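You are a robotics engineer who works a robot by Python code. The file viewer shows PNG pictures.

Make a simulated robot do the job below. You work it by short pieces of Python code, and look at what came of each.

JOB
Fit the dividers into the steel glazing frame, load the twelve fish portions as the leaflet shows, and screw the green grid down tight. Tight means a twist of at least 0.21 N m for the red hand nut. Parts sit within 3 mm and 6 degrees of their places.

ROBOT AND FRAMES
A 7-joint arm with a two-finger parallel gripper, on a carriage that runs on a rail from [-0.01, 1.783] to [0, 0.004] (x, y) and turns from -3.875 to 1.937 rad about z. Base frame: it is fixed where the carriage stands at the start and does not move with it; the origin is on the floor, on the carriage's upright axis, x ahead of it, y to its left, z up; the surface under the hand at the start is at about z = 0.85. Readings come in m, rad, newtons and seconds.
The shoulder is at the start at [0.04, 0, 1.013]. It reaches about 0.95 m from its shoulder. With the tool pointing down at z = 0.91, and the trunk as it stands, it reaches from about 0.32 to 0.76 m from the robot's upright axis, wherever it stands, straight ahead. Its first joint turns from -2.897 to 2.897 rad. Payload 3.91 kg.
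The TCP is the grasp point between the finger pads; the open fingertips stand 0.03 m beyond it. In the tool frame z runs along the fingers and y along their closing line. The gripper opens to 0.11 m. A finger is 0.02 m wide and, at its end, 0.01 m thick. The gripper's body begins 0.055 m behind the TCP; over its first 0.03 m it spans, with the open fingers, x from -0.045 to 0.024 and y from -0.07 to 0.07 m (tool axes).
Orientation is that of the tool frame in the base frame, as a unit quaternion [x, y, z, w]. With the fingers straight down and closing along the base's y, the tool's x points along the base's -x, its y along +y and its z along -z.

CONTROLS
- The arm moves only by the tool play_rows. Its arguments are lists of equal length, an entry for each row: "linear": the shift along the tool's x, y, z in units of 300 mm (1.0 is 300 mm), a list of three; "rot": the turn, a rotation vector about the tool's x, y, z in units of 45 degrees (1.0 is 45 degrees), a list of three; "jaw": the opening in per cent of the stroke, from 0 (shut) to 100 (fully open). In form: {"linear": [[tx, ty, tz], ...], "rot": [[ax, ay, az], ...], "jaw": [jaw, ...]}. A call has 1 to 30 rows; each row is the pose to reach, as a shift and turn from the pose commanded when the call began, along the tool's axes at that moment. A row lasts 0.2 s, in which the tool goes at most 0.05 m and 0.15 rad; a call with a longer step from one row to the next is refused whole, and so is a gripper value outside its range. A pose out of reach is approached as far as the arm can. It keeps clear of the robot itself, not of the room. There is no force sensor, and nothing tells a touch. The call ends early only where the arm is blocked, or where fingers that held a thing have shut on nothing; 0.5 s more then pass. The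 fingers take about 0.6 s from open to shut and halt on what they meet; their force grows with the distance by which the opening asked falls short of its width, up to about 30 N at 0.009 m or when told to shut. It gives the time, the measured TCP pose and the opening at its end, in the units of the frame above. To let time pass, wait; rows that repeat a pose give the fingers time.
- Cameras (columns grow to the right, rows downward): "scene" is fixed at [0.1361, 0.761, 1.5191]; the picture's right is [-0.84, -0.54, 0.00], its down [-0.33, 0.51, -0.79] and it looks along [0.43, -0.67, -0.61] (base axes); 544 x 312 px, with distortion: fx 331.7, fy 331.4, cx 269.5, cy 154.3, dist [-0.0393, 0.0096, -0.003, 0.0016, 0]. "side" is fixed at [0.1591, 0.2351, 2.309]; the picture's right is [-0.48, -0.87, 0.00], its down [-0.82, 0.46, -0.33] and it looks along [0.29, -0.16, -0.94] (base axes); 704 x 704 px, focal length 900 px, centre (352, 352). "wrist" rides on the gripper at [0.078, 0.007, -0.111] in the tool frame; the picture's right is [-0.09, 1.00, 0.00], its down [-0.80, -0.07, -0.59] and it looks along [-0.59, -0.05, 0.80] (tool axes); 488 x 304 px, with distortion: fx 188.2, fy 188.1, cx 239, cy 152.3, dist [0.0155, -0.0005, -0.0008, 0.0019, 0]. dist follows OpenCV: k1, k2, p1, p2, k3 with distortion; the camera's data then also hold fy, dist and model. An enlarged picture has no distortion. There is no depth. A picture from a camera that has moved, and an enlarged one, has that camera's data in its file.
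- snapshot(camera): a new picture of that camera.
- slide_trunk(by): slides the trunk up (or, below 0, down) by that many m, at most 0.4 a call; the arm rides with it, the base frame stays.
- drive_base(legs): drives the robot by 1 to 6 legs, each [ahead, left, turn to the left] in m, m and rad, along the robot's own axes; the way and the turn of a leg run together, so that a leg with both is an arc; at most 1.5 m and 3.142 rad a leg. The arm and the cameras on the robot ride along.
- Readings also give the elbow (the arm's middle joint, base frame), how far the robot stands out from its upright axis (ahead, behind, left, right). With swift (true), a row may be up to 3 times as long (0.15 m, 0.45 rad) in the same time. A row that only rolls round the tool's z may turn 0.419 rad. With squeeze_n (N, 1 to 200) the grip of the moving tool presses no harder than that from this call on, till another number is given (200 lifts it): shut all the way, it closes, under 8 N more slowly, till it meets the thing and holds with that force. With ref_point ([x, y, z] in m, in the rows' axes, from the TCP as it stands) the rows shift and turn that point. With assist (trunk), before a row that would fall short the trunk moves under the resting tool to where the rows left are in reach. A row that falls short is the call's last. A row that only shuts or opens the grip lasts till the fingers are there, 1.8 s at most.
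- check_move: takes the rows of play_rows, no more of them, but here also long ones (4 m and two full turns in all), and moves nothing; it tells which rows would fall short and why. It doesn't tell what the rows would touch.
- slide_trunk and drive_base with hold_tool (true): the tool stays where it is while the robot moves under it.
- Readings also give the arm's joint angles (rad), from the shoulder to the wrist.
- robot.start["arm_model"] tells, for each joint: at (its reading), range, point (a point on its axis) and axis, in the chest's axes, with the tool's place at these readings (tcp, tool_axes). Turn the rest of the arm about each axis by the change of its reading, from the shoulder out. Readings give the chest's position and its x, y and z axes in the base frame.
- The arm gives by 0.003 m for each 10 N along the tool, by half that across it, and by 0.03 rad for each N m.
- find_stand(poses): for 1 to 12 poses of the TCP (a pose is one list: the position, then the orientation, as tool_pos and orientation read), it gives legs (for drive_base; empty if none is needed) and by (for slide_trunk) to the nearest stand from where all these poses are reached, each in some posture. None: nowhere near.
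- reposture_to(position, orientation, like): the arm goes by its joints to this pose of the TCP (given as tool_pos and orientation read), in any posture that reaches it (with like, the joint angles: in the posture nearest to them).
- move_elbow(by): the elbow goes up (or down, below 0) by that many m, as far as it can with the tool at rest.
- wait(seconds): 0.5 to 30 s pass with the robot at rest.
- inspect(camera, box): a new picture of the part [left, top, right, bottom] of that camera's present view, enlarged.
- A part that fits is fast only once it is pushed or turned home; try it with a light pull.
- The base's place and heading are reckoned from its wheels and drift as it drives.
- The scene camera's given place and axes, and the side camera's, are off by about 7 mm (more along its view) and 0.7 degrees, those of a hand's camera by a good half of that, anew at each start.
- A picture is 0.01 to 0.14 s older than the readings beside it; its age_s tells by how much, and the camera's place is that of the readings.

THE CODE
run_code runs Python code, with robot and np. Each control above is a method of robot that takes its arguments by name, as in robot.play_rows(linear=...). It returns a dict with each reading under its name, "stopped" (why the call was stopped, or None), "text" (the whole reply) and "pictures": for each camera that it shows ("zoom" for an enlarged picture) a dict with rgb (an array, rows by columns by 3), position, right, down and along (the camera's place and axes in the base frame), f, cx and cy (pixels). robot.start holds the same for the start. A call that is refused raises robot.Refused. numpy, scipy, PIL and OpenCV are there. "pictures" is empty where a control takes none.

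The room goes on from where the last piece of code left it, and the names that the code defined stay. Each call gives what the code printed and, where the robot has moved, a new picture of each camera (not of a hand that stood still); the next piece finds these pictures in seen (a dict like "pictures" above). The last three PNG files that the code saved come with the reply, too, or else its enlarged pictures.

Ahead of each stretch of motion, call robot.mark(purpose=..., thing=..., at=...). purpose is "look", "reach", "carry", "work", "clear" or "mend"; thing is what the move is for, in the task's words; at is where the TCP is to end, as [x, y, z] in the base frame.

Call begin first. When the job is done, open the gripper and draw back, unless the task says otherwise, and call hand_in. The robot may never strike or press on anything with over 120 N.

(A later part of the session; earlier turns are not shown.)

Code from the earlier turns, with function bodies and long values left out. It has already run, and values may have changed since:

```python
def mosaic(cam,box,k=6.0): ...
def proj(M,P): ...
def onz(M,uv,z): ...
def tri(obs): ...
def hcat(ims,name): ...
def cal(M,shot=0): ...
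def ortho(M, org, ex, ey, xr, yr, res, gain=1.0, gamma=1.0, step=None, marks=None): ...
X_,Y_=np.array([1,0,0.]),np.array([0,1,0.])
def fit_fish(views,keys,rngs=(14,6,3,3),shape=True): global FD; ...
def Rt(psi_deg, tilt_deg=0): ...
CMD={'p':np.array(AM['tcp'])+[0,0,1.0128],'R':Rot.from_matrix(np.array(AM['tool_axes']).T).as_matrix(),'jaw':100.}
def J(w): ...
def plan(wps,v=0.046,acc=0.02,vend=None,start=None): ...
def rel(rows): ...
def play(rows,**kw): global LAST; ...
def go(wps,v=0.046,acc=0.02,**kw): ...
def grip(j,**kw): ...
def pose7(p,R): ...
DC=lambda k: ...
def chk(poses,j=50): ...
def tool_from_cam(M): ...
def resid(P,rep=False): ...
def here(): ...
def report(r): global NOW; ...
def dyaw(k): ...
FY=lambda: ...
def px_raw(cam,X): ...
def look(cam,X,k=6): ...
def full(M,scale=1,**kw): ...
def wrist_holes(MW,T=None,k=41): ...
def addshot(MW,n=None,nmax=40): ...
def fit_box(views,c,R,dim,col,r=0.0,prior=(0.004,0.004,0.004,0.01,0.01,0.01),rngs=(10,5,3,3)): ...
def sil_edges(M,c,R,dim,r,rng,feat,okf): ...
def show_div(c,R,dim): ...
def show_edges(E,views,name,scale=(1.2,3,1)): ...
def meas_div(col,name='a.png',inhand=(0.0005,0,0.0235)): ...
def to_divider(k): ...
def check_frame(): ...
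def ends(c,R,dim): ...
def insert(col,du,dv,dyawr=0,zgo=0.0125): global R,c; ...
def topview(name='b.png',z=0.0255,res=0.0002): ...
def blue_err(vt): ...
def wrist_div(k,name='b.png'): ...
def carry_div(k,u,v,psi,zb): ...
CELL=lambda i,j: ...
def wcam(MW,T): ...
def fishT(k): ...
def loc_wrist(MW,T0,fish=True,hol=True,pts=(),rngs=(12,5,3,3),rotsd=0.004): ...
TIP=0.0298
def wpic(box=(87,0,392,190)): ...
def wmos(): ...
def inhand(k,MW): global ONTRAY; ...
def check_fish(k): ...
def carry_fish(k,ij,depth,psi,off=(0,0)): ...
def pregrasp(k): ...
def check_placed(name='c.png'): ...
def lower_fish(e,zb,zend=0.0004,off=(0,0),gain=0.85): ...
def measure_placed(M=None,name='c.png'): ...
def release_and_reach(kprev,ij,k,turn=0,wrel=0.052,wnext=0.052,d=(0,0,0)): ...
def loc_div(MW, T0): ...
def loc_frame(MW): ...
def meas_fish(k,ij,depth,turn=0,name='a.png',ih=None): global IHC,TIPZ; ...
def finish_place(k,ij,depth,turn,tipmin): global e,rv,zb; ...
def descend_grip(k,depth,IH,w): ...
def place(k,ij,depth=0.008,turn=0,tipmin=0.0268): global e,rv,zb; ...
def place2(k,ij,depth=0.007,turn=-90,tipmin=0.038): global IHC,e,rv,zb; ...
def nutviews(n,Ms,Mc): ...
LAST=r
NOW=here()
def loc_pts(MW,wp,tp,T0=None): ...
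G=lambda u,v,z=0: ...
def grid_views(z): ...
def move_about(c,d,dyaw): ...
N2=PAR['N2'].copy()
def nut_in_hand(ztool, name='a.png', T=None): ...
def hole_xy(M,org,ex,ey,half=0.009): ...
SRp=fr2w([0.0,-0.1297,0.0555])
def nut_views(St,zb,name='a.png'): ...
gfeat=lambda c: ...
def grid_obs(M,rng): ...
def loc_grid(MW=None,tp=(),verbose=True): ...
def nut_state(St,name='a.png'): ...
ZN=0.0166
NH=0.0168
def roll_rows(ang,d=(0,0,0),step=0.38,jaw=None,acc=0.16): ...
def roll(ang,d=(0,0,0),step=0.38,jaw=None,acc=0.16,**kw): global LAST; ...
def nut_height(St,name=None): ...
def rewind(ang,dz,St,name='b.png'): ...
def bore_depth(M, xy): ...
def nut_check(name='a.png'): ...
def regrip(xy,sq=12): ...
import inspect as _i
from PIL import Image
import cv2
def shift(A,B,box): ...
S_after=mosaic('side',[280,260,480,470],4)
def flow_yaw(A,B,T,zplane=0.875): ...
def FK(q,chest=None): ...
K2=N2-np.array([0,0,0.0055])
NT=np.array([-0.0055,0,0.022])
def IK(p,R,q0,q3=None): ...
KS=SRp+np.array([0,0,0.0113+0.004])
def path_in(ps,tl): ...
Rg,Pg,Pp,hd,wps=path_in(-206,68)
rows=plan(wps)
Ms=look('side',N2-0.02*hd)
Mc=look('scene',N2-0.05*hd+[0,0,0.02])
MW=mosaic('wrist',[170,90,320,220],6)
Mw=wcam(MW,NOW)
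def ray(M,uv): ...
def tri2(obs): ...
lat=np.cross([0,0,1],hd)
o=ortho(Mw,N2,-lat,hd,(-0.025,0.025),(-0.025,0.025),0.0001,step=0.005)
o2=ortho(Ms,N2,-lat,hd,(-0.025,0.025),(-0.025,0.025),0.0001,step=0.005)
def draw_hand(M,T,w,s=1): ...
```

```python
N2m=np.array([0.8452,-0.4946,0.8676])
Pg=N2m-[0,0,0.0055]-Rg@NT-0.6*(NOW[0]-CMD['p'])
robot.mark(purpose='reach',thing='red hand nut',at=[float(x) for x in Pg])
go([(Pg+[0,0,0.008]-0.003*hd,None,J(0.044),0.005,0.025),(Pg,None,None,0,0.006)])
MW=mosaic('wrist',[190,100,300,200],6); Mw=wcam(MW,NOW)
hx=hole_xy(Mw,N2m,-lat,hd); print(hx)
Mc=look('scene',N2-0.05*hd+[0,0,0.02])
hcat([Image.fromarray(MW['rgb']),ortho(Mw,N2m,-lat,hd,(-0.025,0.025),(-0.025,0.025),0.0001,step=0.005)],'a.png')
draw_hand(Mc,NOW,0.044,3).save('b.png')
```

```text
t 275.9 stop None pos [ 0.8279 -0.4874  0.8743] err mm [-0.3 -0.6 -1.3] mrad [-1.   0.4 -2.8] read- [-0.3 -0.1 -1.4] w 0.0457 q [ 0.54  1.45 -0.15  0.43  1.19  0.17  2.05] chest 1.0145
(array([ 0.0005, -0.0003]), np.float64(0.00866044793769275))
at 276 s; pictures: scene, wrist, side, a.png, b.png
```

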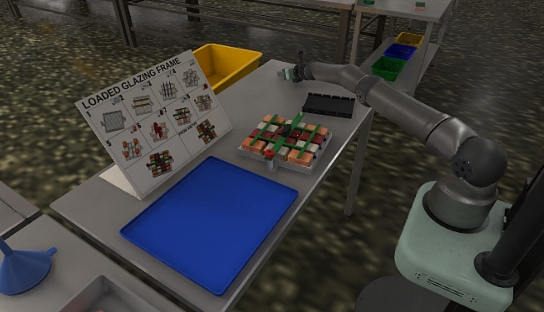

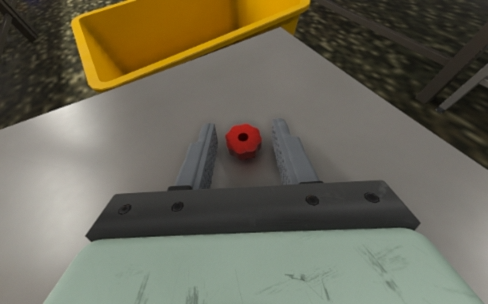

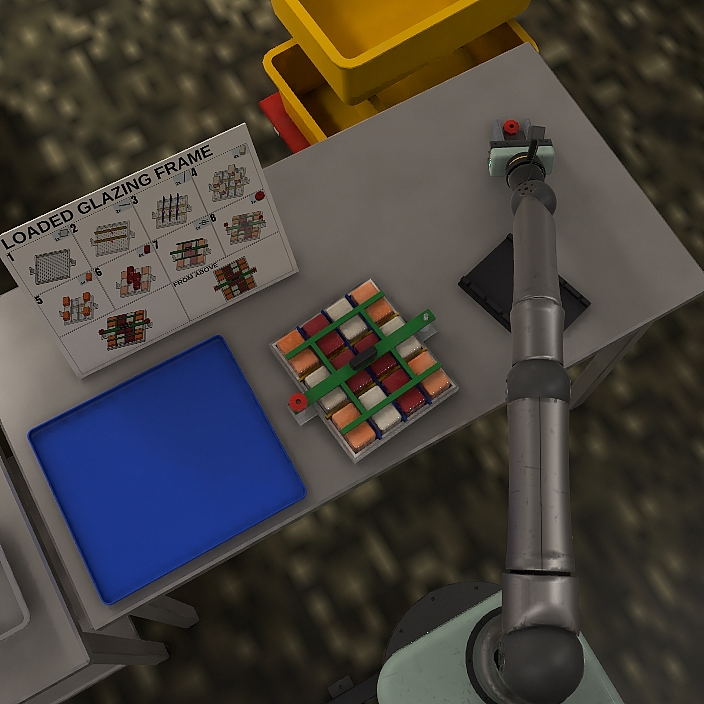

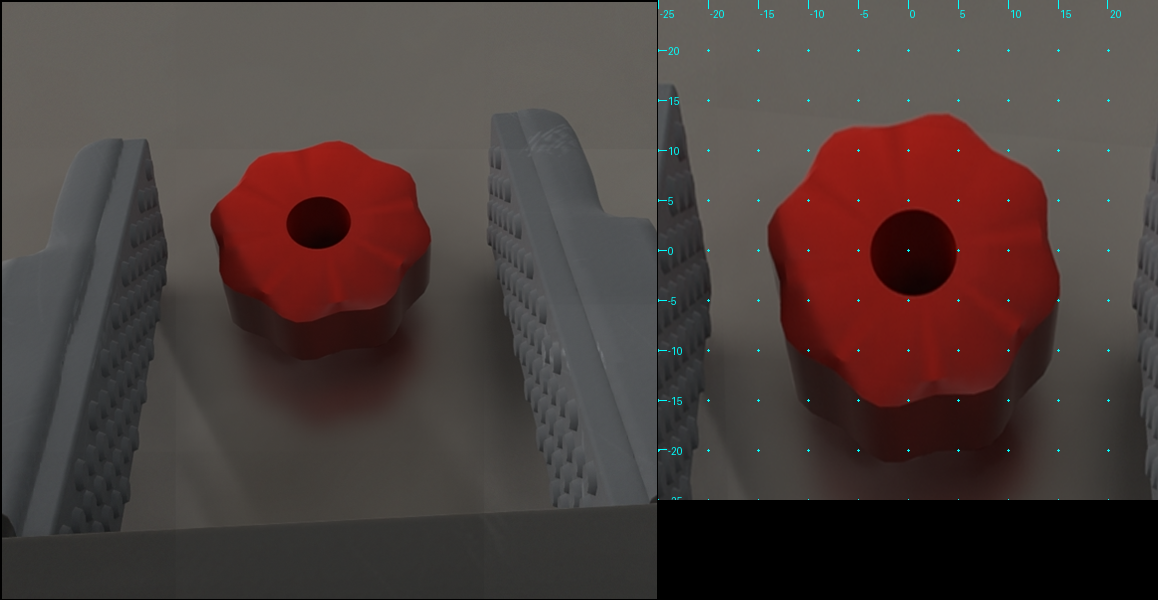

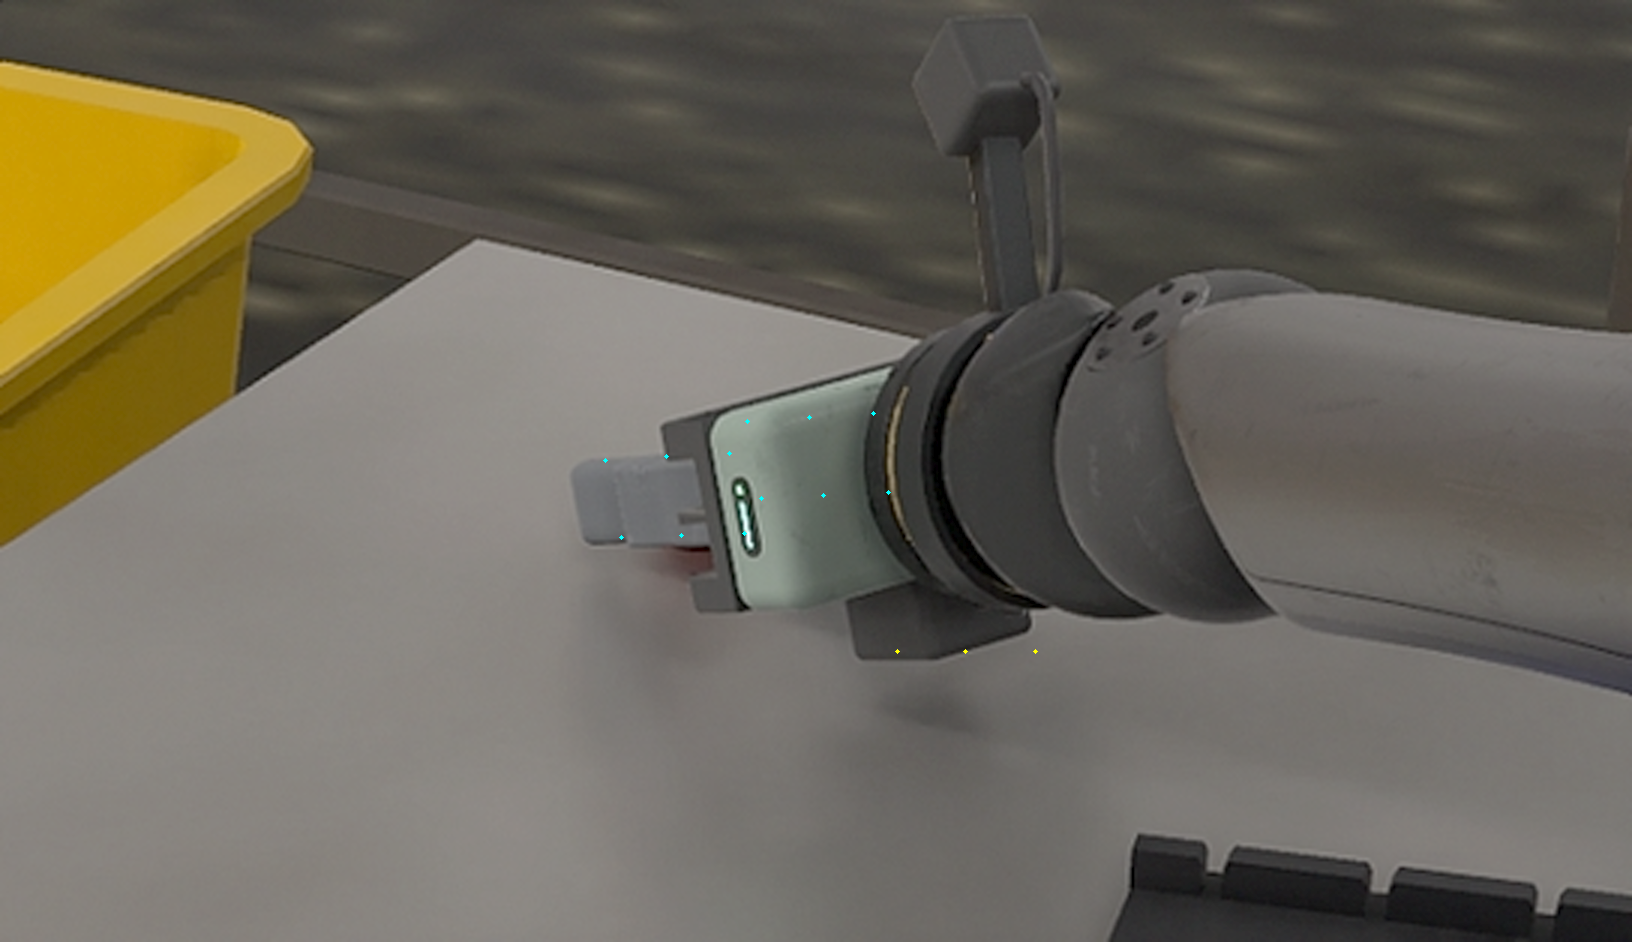

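```python
T_open=(NOW[0].copy(),NOW[1].copy()); MW_open=MW
grip(0,squeeze_n=15)
MW=mosaic('wrist',[190,100,300,200],6); Mw=wcam(MW,NOW); MW_grip=MW
hx=hole_xy(Mw,N2m,-lat,hd); print(hx)
top=N2m-lat*hx[0][0]+hd*hx[0][1]
TOP_T=NOW[1].T@(top-NOW[0]); UP_T=NOW[1].T@np.array([0,0,1.]); print('nut top in tool',TOP_T,UP_T)
hcat([Image.fromarray(MW['rgb']),ortho(Mw,N2m,-lat,hd,(-0.025,0.025),(-0.025,0.025),0.0001,step=0.005)],'a.png')
for ps2 in (-206,-200,-194,-185,-175):
    Rs=Rt(ps2,68); Ps=SRp+[0,0,NH+0.006]-Rs@TOP_T
    r2=plan([(CMD['p']+[0,0,0.05]-0.02*hd,None,None,0.03),(Ps+[0.02,-0.04,0.03],Rs,None,0.03),(Ps,Rs,None,0),(Ps-[0,0,0.013],Rs,None,0)])
    print(ps2,len(r2),robot.check_move(**rel(r2))['text'][:400])
```

```text
t 277.1 stop None pos [ 0.828  -0.4872  0.8743] err mm [-0.1 -0.4 -1.3] mrad [-0.8  0.4 -2.7] read- [-0.4 -0.1 -1.4] w 0.0283 q [ 0.54  1.45 -0.15  0.43  1.19  0.17  2.05] chest 1.0145
(array([ 0.0009, -0.0003]), np.float64(0.008653645695520393))
nut top in tool [ 0.0007 -0.      0.0196] [ 0.9272  0.0009 -0.3746]
-206 14 every row is in reach
-200 14 every row is in reach
-194 14 every row is in reach
-185 14 every row is in reach
-175 14 every row is in reach
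at 277 s; pictures: scene, wrist, side, a.png
```

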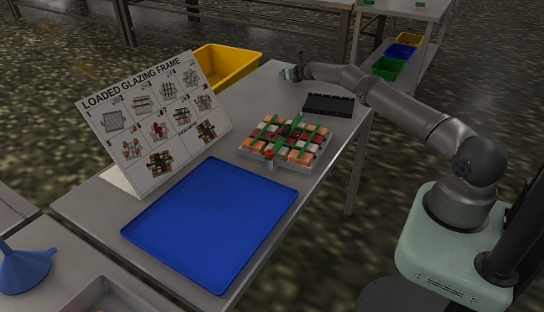

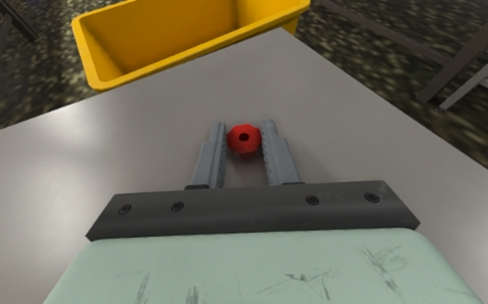

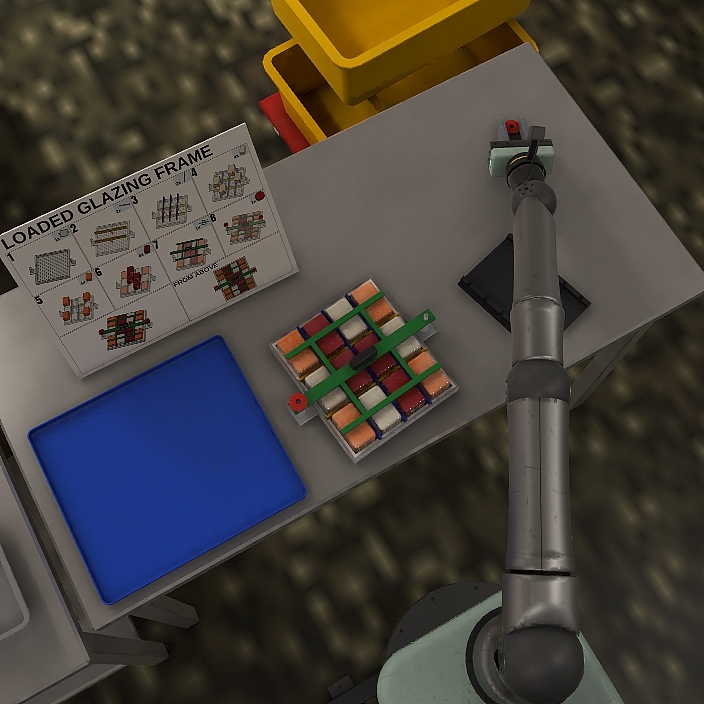

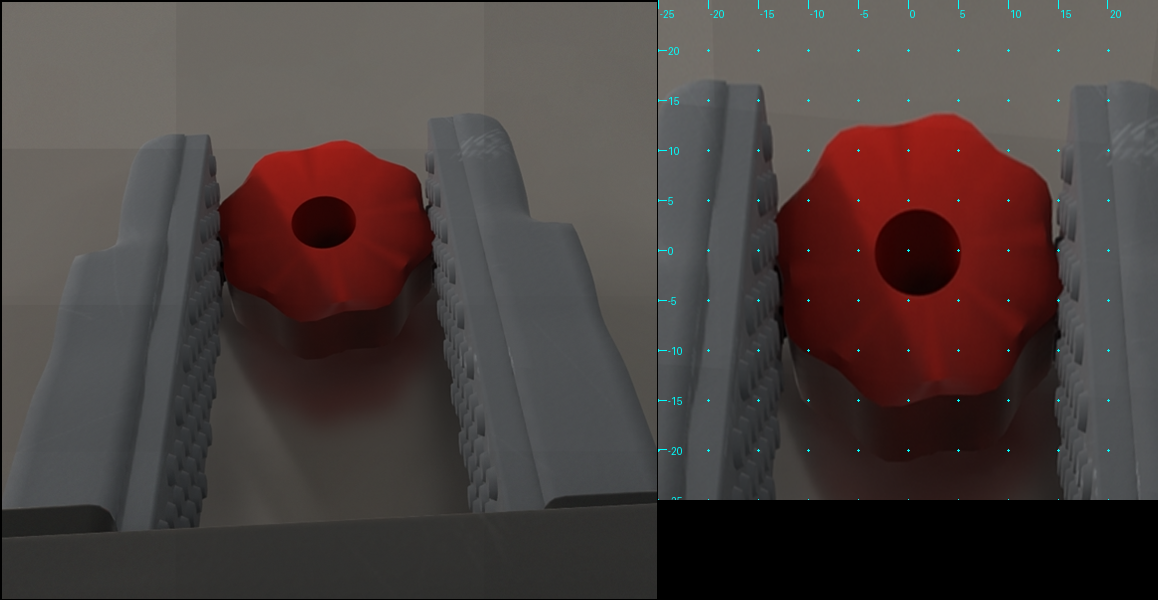

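```python
Rs=Rt(-190,68); Ps=SRp+[0,0,NH+0.008]-Rs@TOP_T
hs=np.array([np.cos(np.radians(-10)),np.sin(np.radians(-10)),0]); ls=np.cross([0,0,1],hs)
wps=[(CMD['p']+[0,0,0.065]-0.02*hd,None,None,0.04),(Ps+[0.006,-0.012,0.032],Rs,None,0.025),(Ps,Rs,None,0,0.015)]
print(robot.check_move(**rel(plan(wps)))['text'])
robot.mark(purpose='carry',thing='red hand nut',at=[float(x) for x in Ps-[0,0,0.0145]])
go(wps)
print(LAST['joint angles'])
MW=mosaic('wrist',[190,100,300,200],6); Mw=wcam(MW,NOW)
print('nut shift in hand px',shift(MW_grip,MW,[270,170,380,280]))
top=NOW[0]+NOW[1]@TOP_T; print('nut top vs stud mm',(top-SRp)*1000)
Ms=look('side',SRp+[0,0,0.02]); Mc=look('scene',SRp+[0,0,0.02])
print('side',hole_xy(Ms,np.r_[SRp[:2],top[2]],X_,Y_))
hcat([Image.fromarray(MW['rgb']),Image.fromarray(Ms['rgb'])],'a.png')
draw_hand(Mc,NOW,0.0283,3).save('b.png')
```

```text
every row is in reach
t 280.9 stop None pos [ 0.5641 -0.1464  0.9436] err mm [ 0.7  0.3 -0.8] mrad [-5.9  0.2 -5.9] read- [-0.8  1.3  0.1] w 0.0283 q [ 1.38  1.07  1.33  2.36  0.34 -0.93  1.93] chest 1.0145
[1.384, 1.073, 1.33, 2.356, 0.337, -0.93, 1.929]
nut shift in hand px (array([0.1921, 0.723 ], dtype=float32), 0.951948501447406)
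nut top vs stud mm [ 0.7099  0.1197 24.0371]
side (array([-0.0006,  0.0006]), np.float64(0.008784161855852426))
at 281 s; pictures: scene, wrist, side, a.png, b.png
```

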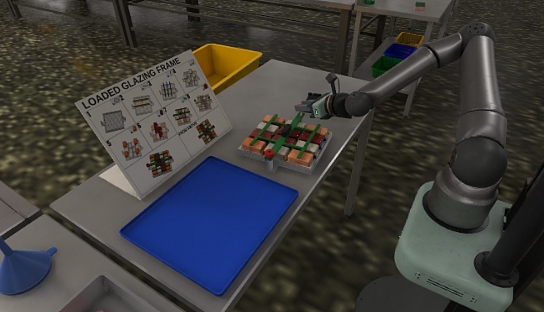

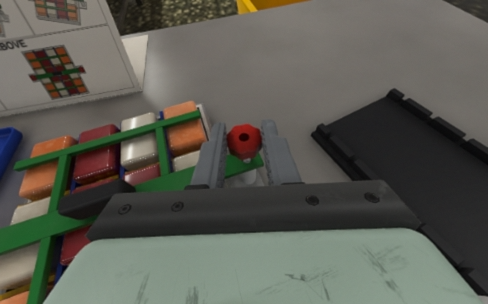

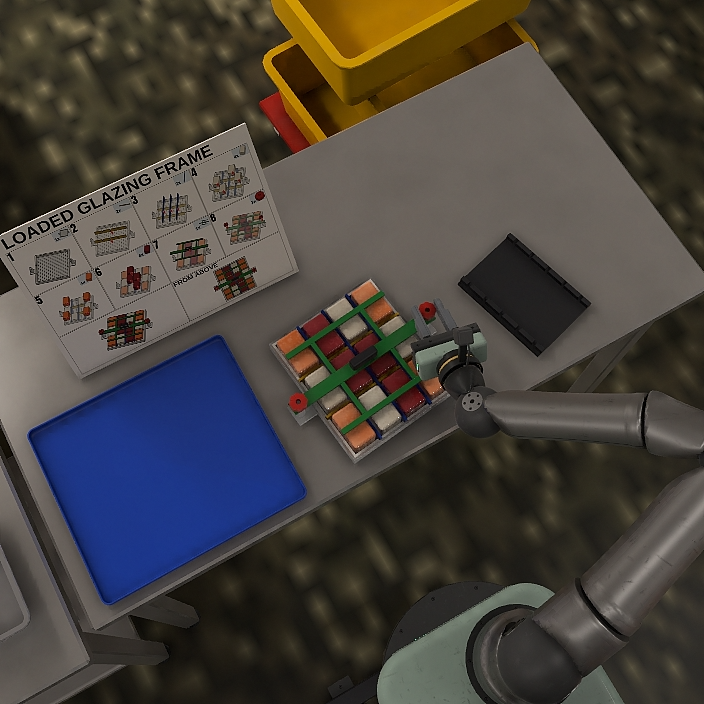

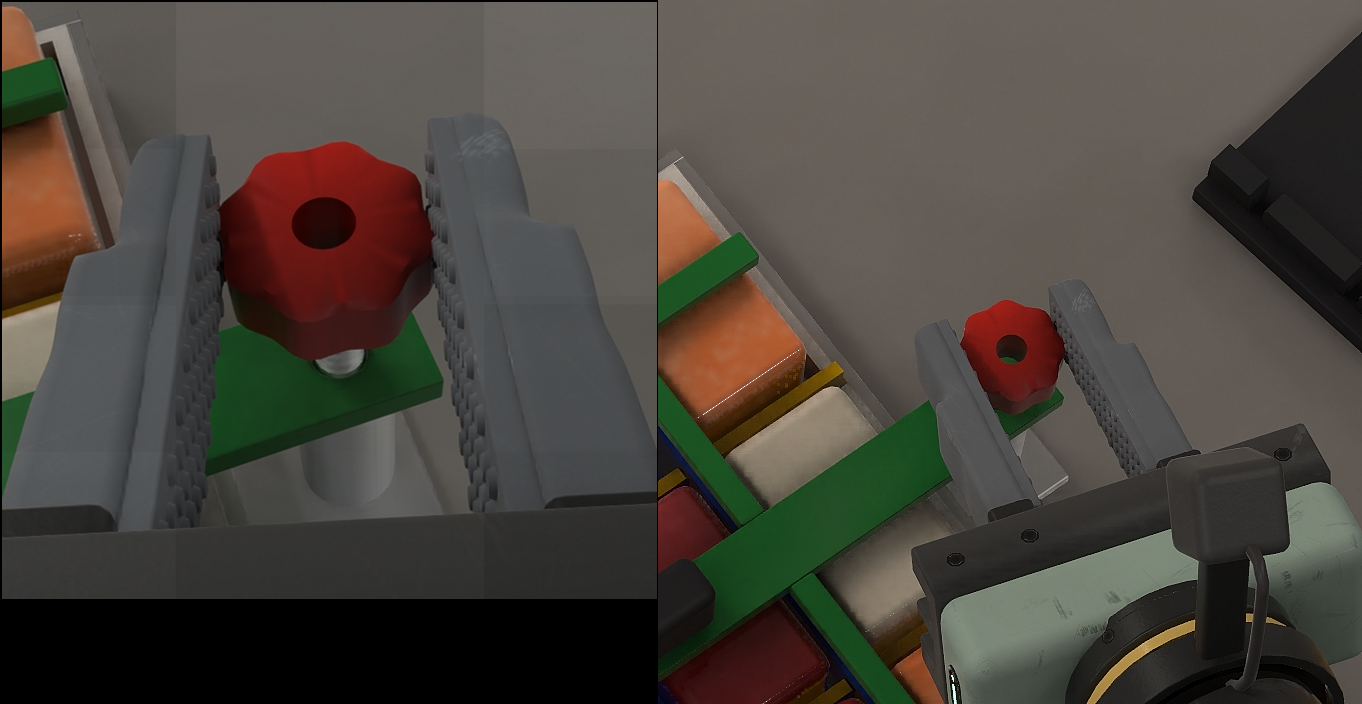

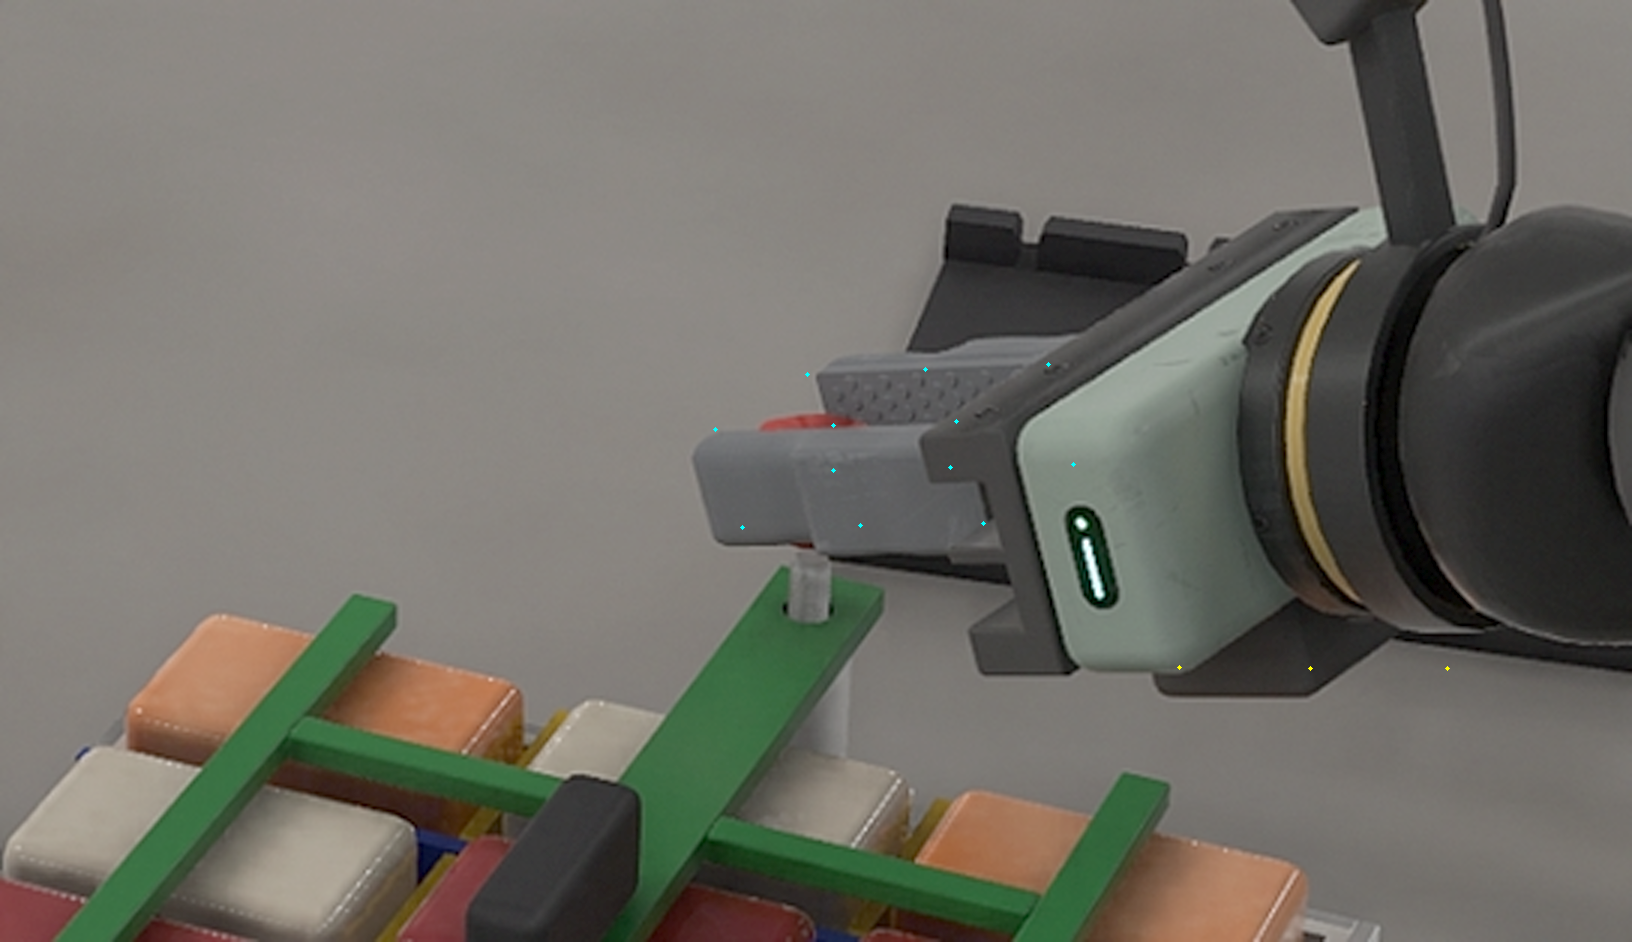

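```python
print(LAST['elbow'])
res=loc_grid(); print(type(res),len(res))
Tg=(res[0],res[1]) if np.shape(res[0])==(3,) else res[0]
topg=Tg[0]+Tg[1]@TOP_T; print('by grid: top',(topg-SRp)*1000,'bottom',(topg-NH*(Tg[1]@UP_T)-SRp)*1000)
Mwg=wcam(MW,Tg)
print('side at that z',hole_xy(Ms,np.r_[SRp[:2],topg[2]],X_,Y_))
gt=np.r_[SRp[:2],0.9006]
hcat([ortho(Mwg,gt,-ls,hs,(-0.02,0.02),(-0.02,0.02),0.00008,step=0.005,gamma=0.7),ortho(Mw,gt,-ls,hs,(-0.02,0.02),(-0.02,0.02),0.00008,step=0.005,gamma=0.7),ortho(Ms,np.r_[SRp[:2],topg[2]],-ls,hs,(-0.02,0.02),(-0.02,0.02),0.00008,step=0.005,gamma=0.7)],'a.png')
Sa=cal(S_after) if 'cam' in S_after else S_after
hcat([ortho(Sa,SRp,-ls,hs,(-0.02,0.02),(-0.02,0.02),0.00008,step=0.005,gamma=0.7),ortho(Sa,gt,-ls,hs,(-0.02,0.02),(-0.02,0.02),0.00008,step=0.005,gamma=0.7)],'b.png')
```

```text
[0.1362, -0.3289, 1.1889]
Traceback (most recent call last):
  File "code73", line 29, in loc_grid
    s=least_squares(f,x,loss='soft_l1',f_scale=rng/3,x_scale=1e-3); x=s.x
  File "code73", line 28, in f
    return np.concatenate([x/[0.002,0.002,0.0008,0.0007,0.0007,0.003,0.0001]]+[(w2fr(onz(M,E,PAR['frame'][2]+GT))[:,ax]-a-sg*x[6])/0.0005 for ax,a,sg,E in obs]+[(proj(M_,p+R@X)-uv)/0.5 for M_,X,uv in tp])
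                                                                                     ~~~^^^^^^^^^^^^^^^^^^^^^^^^
  File "code6", line 38, in onz
    d=ray(M,uv); s=(z-M['position'][2])/d[...,2]
  File "code92", line 7, in ray
    d=np.array(M['along'])+np.array(M['right'])*(uv[0]-M['cx'])/M['f']+np.array(M['down'])*(uv[1]-M['cy'])/M['f']
                           ~~~~~~~~~~~~~~~~~~~~^^~~~~~~~~~~~~~~
ValueError: operands could not be broadcast together with shapes (3,) (2,)
at 281 s; pictures: 1100_zoom.png, 1101_zoom.png, 1102_zoom.png
```

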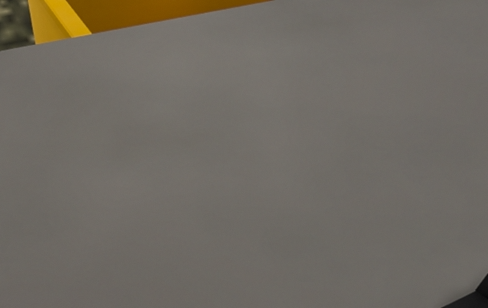

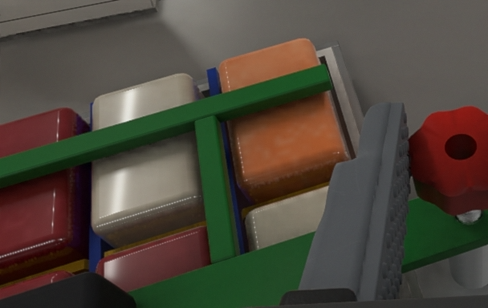

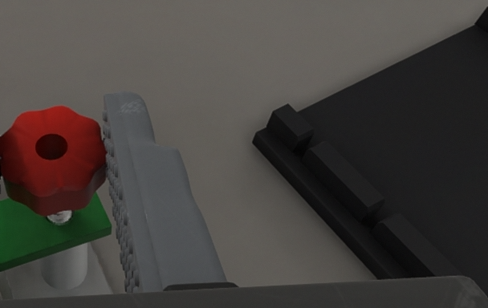

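```python
def ray(M,uv):
    uv=np.asarray(uv,float)
    d=np.asarray(M['along'])+np.asarray(M['right'])*((uv[...,0:1]-M['cx'])/M['f'])+np.asarray(M['down'])*((uv[...,1:2]-M['cy'])/M['f'])
    return d/np.linalg.norm(d,axis=-1,keepdims=True)
import types,dis
mine={'shift','FK','IK','NT','K2','KS','AM','top','res','hd','lat','hs','ls','Rot','flow_yaw','Rg','Pg','Pp','Rs','Ps','rows','wps','MW','Mw','Ms','Mc','hx','p0','p1','im','ims','pts','W','R','p','q','c','x','r','o','o2','t','u','v','a','f','n','idx','ps','tl','gt'}
def gl(co):
    s={i.argval for i in dis.get_instructions(co) if i.opname=='LOAD_GLOBAL'}
    for k in co.co_consts:
        if isinstance(k,types.CodeType): s|=gl(k)
    return s
for n_,f_ in list(globals().items()):
    if isinstance(f_,types.FunctionType) and f_.__code__.co_filename.startswith('code') and gl(f_.__code__)&mine: print(n_,f_.__code__.co_filename,gl(f_.__code__)&mine)
res_=loc_grid(); print(type(res_),len(res_))
Tg=(res_[0],res_[1]) if isinstance(res_[0],np.ndarray) else res_[0]
topg=Tg[0]+Tg[1]@TOP_T; print('by grid: top',(topg-SRp)*1000,'bottom',(topg-NH*(Tg[1]@UP_T)-SRp)*1000)
Mwg=wcam(MW,Tg)
print('side at that z',hole_xy(Ms,np.r_[SRp[:2],topg[2]],X_,Y_))
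gt_=np.r_[SRp[:2],0.9006]
hcat([ortho(Mwg,gt_,-ls,hs,(-0.02,0.02),(-0.02,0.02),0.00008,step=0.005,gamma=0.7),ortho(Mw,gt_,-ls,hs,(-0.02,0.02),(-0.02,0.02),0.00008,step=0.005,gamma=0.7),ortho(Ms,np.r_[SRp[:2],topg[2]],-ls,hs,(-0.02,0.02),(-0.02,0.02),0.00008,step=0.005,gamma=0.7)],'a.png')
Sa=cal(S_after)
hcat([ortho(Sa,SRp,-ls,hs,(-0.02,0.02),(-0.02,0.02),0.00008,step=0.005,gamma=0.7),ortho(Sa,gt_,-ls,hs,(-0.02,0.02),(-0.02,0.02),0.00008,step=0.005,gamma=0.7)],'b.png')
```

```text
Tpose code10 {'Rot'}
toolT code10 {'Rot'}
camT code10 {'Rot'}
Rz code14 {'Rot'}
Rt code15 {'Rot'}
FK code88 {'AM', 'Rot'}
plan code15 {'Rot'}
rel code15 {'Rot'}
report code20 {'Rot'}
pose7 code15 {'Rot'}
fit_box code22 {'Rot'}
meas_div code23 {'Rot'}
wrist_div code34 {'Rot'}
insert code28 {'R', 'c'}
blue_err code33 {'R', 'c'}
loc_wrist code38 {'Rot'}
meas_fish code55 {'Rot'}
loc_div code55 {'Rot'}
cx code62 {'Rg'}
loc_pts code64 {'Rot'}
loc_grid code73 {'Rot'}
nut_check code79 {'Rot'}
f code20 {'Rot'}
IK code89 {'FK', 'Rot'}
path_in code90 {'K2', 'NT'}
loc_grid n [19, 4, 40, 20] med 0.26 shift [-2.   0.8  1.3 -0.1 -0.2  0.9  0.1] sd [0.3  0.17 0.32] tp []
<class 'tuple'> 2
by grid: top [-1.3171  0.9139 25.3129] bottom [-1.3138  0.8287  8.5131]
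side at that z (array([-0.001,  0.001]), np.float64(0.008775279349717743))
at 281 s; pictures: a.png, b.png
```

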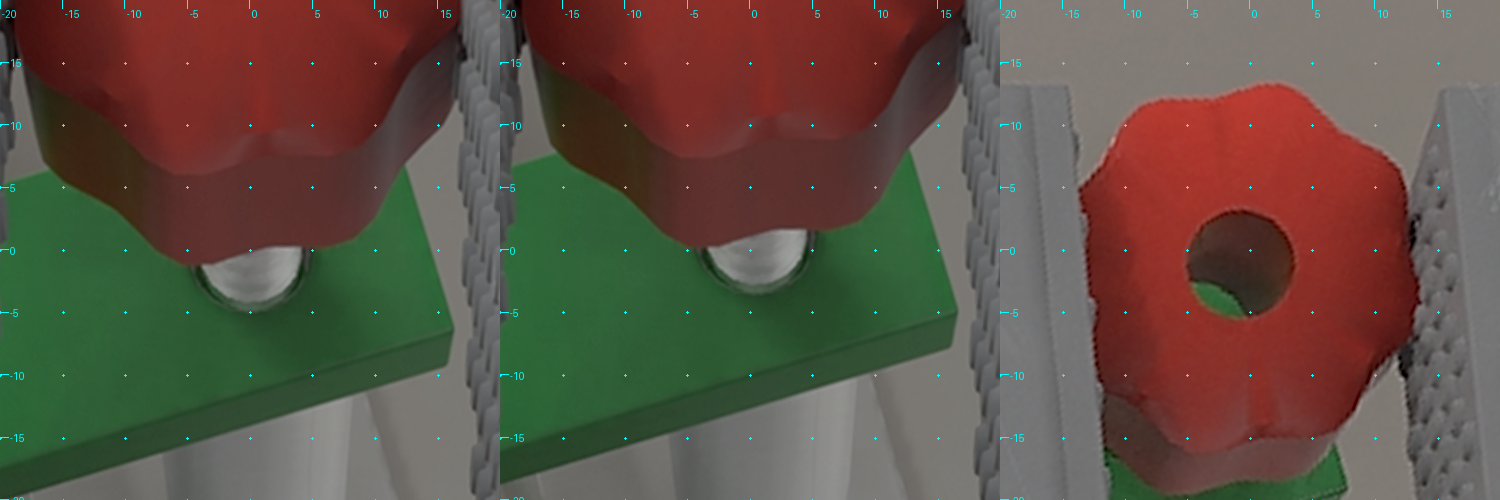

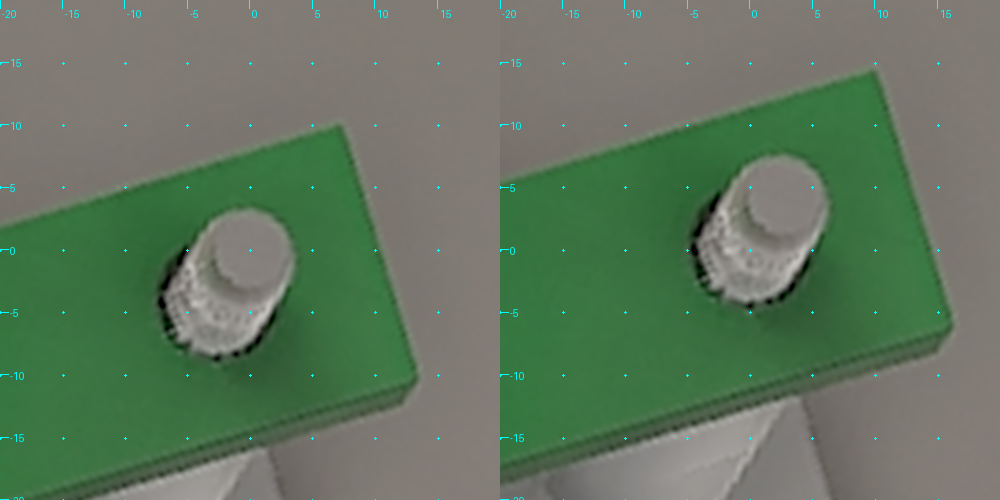

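```python
def nut2_meas(name='a.png'):
    global Tg,topg,MW,Ms
    Tg=loc_grid()[0]
    Tg=Tg if not isinstance(Tg,np.ndarray) else loc_grid()
    MW=mosaic('wrist',[190,100,300,200],6); Ms=look('side',SRp+[0,0,0.02])
    topg=Tg[0]+Tg[1]@TOP_T
    Mwg=wcam(MW,Tg)
    h_w=hole_xy(Mwg,topg,-ls,hs)[0]; h_s=hole_xy(Ms,np.r_[SRp[:2],topg[2]],X_,Y_)[0]
    bot=topg-NH*(Tg[1]@UP_T)-SRp
    print('bottom vs tip',np.round(bot*1000,2),'side',np.round(h_s*1000,2),'in-hand shift',np.round(h_w*1000,2))
    hcat([Image.fromarray(MW['rgb']),ortho(Ms,np.r_[SRp[:2],topg[2]],-ls,hs,(-0.024,0.024),(-0.024,0.024),0.00008,step=0.005,gamma=0.7)],name)
    return bot,h_s,h_w
go([(CMD['p']+[0.0011,-0.0010,-0.0072],None,None,0,0.004)])
bot,h_s,h_w=nut2_meas()
```

```text
t 281.9 stop None pos [ 0.5653 -0.1473  0.9376] err mm [0.8 0.3 0.4] mrad [-6.2 -0.9 -4.4] read- [-0.1 -0.3 -0.3] w 0.0283 q [ 1.38  1.09  1.31  2.35  0.32 -0.93  1.93] chest 1.0145
loc_grid n [21, 4, 38, 19] med 0.24 shift [-0.9 -0.   0.6 -0.  -0.2  0.1  0. ] sd [0.28 0.17 0.29] tp []
loc_grid n [21, 4, 38, 20] med 0.23 shift [-0.9 -0.   0.6 -0.1 -0.2  0.1  0. ] sd [0.28 0.17 0.29] tp []
bottom vs tip [ 0.98 -0.88  1.83] side [ 1.22 -0.7 ] in-hand shift [ 0.04 -0.14]
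at 282 s; pictures: scene, wrist, side, a.png
```

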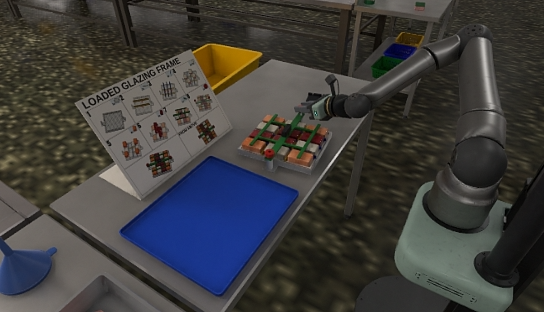

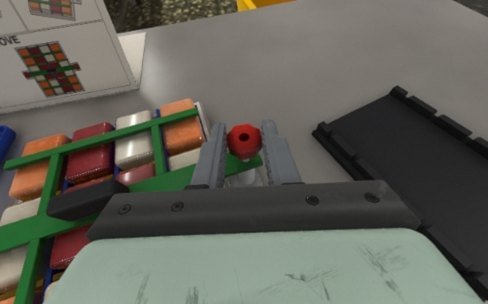

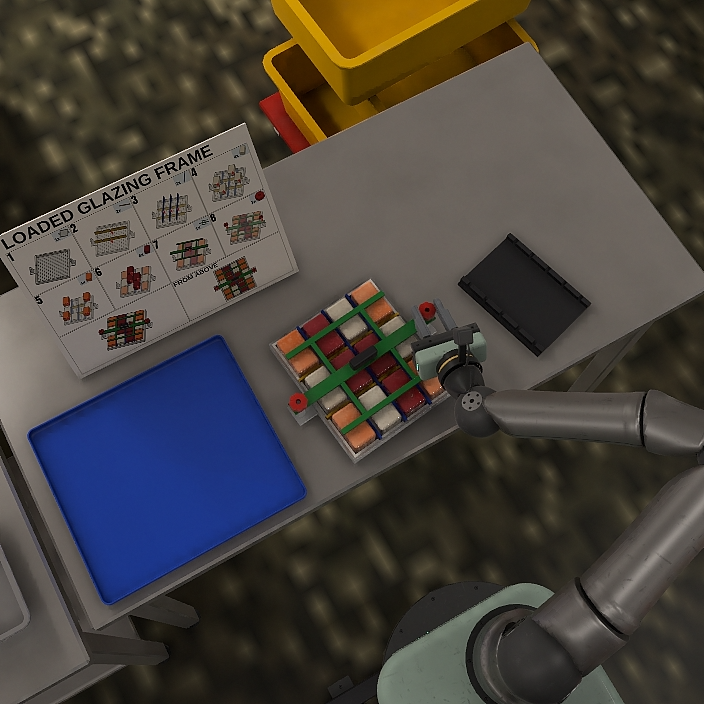

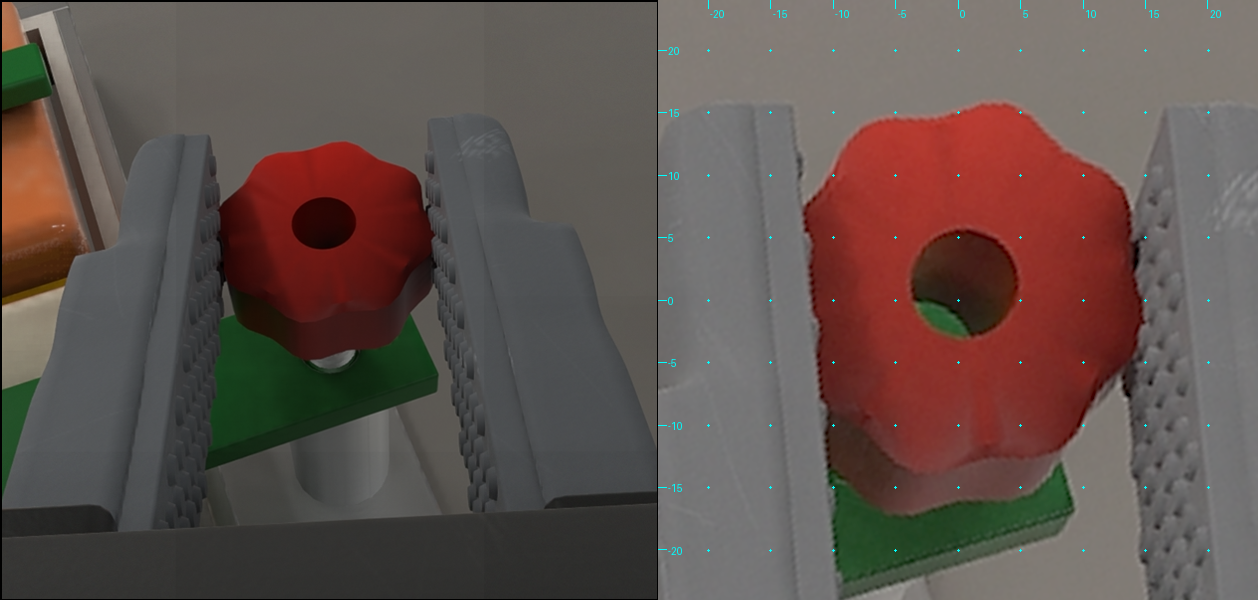

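```python
def nut2_meas(name='a.png'):
    global Tg,topg,MW,Ms
    Tg=loc_grid()
    MW=mosaic('wrist',[190,100,300,200],6); Ms=look('side',SRp+[0,0,0.02])
    topg=Tg[0]+Tg[1]@TOP_T
    Mwg=wcam(MW,Tg)
    h_w=hole_xy(Mwg,topg,-ls,hs)[0]; h_s=hole_xy(Ms,np.r_[SRp[:2],topg[2]],X_,Y_)[0]
    bot=topg-NH*(Tg[1]@UP_T)-SRp
    print('bottom vs tip',np.round(bot*1000,2),'side',np.round(h_s*1000,2),'in-hand shift',np.round(h_w*1000,2))
    hcat([Image.fromarray(MW['rgb']),ortho(Ms,np.r_[SRp[:2],topg[2]],-ls,hs,(-0.024,0.024),(-0.024,0.024),0.00008,step=0.005,gamma=0.7)],name)
    return bot,h_s,h_w
P_=CMD['p']+[-0.00045,0.0003,0]
play([(P_-[0,0,dz_],CMD['R'],0) for dz_ in (0.0008,0.0022,0.004,0.006,0.0075)])
bot,h_s,h_w=nut2_meas()
Mc=look('scene',SRp+[0,0,0.02]); draw_hand(Mc,Tg,0.0283,2).save('b.png')
```

```text
t 283.3 stop None pos [ 0.5647 -0.1464  0.9292] err mm [ 0.6  1.  -0.5] mrad [-6.4 -1.1 -4.7] read- [-0.4  0.5 -1.7] w 0.0278 q [ 1.37  1.11  1.3   2.35  0.29 -0.95  1.93] chest 1.0142
loc_grid n [20, 36, 19] med 0.2 shift [-1.7 -0.5  1.3 -0.  -0.1  0.3  0. ] sd [0.32 0.25 0.33] tp []
bottom vs tip [-0.41 -0.37 -5.87] side [-0.02 -0.05] in-hand shift [-0.04 -0.24]
at 283 s; pictures: scene, wrist, side, a.png, b.png
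```

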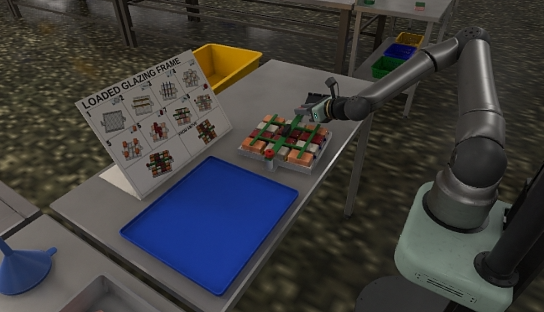

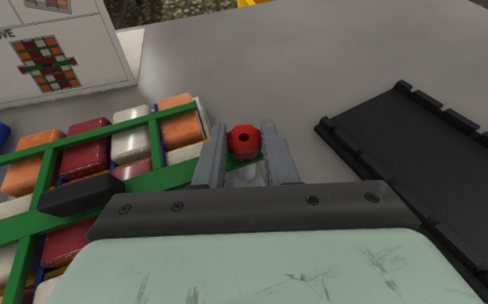

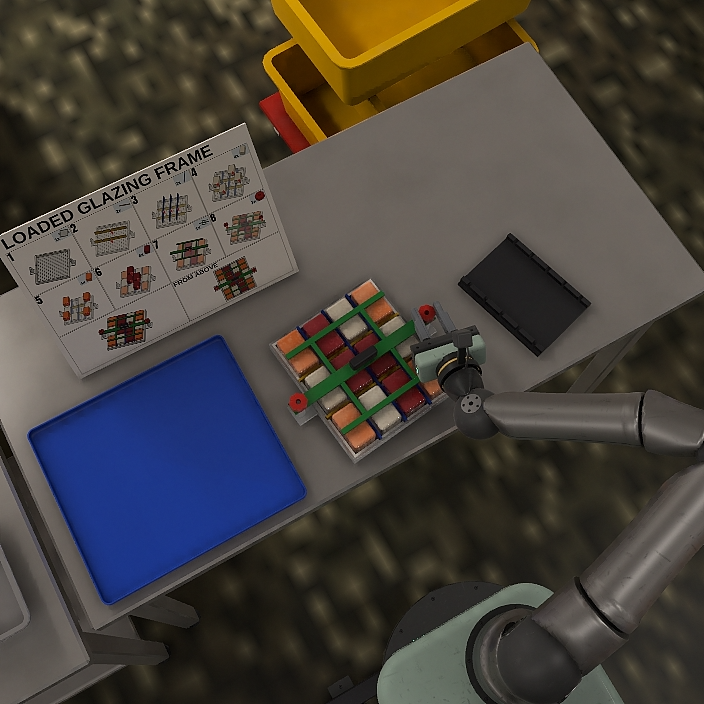

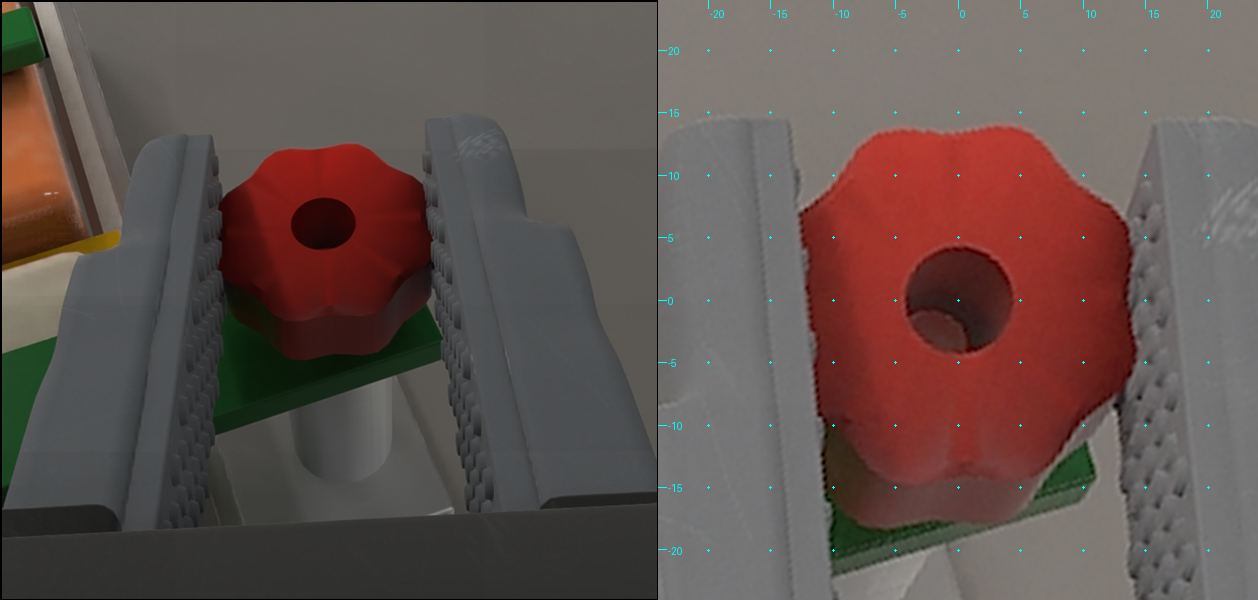

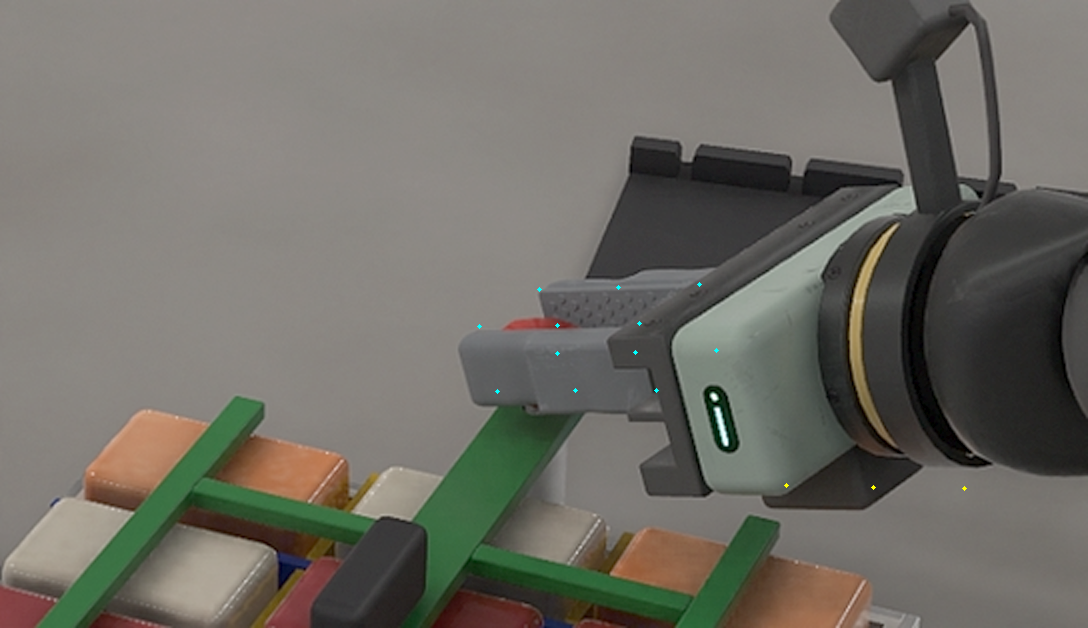

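```python
top0=CMD['p']+CMD['R']@TOP_T; top1=SRp+np.array([0,-0.0002,NH-0.0065])
jo=J(0.044)
rows=[(CMD['p'].copy(),CMD['R'].copy(),jo)]
tls=68-np.cumsum([4,8,8.3,8.3,8.3,8.3,8.3,8.3,6.2])
for tl in tls:
    s_=1-tl/68; Rk=Rt(-190,tl); tp_=(1-s_)*TOP_T+s_*np.array([0,0,ZN])
    pk=(1-s_)*top0+s_*top1+[0,0,0.002*np.sin(np.pi*s_)]-Rk@tp_
    rows.append((pk,Rk,jo))
    print(round(tl,1),round(min((pk+Rk@np.array([x_,0,TIP]))[2] for x_ in(-0.01,0.01)),4),end='; ')
st_=np.array([0.16,0.32]+[0.385]*14+[0.3,0.14]); st_*=np.radians(361.5)/st_.sum()
for a_ in np.cumsum(st_): rows.append((pk,Rt(-190+np.degrees(a_),0),J(0.040)))
print(len(rows),st_.max()); ck=robot.check_move(**rel(rows))['text']; print(ck)
if ck.startswith('every'):
    robot.mark(purpose='reach',thing='red hand nut',at=[float(x) for x in pk])
    play(rows)
    x_=nut_check('a.png'); Tg=loc_grid(); print('tool vs stud',np.round((Tg[0]-SRp)*1000,2))
    Mc=look('scene',SRp+[0,0,0.01])
    hcat([x_[3],Image.fromarray(Mc['rgb'][80:240,170:370]).resize((800,640),Image.BICUBIC)],'a.png')
```

```text
64.0 0.9093; 56.0 0.9093; 47.7 0.9095; 39.4 0.9096; 31.1 0.9096; 22.8 0.9097; 14.5 0.9097; 6.2 0.9098; 0.0 0.91; 28 0.38496127094998545
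would fall short: row 19, 20 (row 19: joint 5, 7 at its end (1 is at the shoulder); short by 0.001 m and 0.279 rad; another posture of the arm reaches the last pose; with assist the robot looks for a place from which the rows are in reach)
at 283 s; pictures: scene, wrist, side
```

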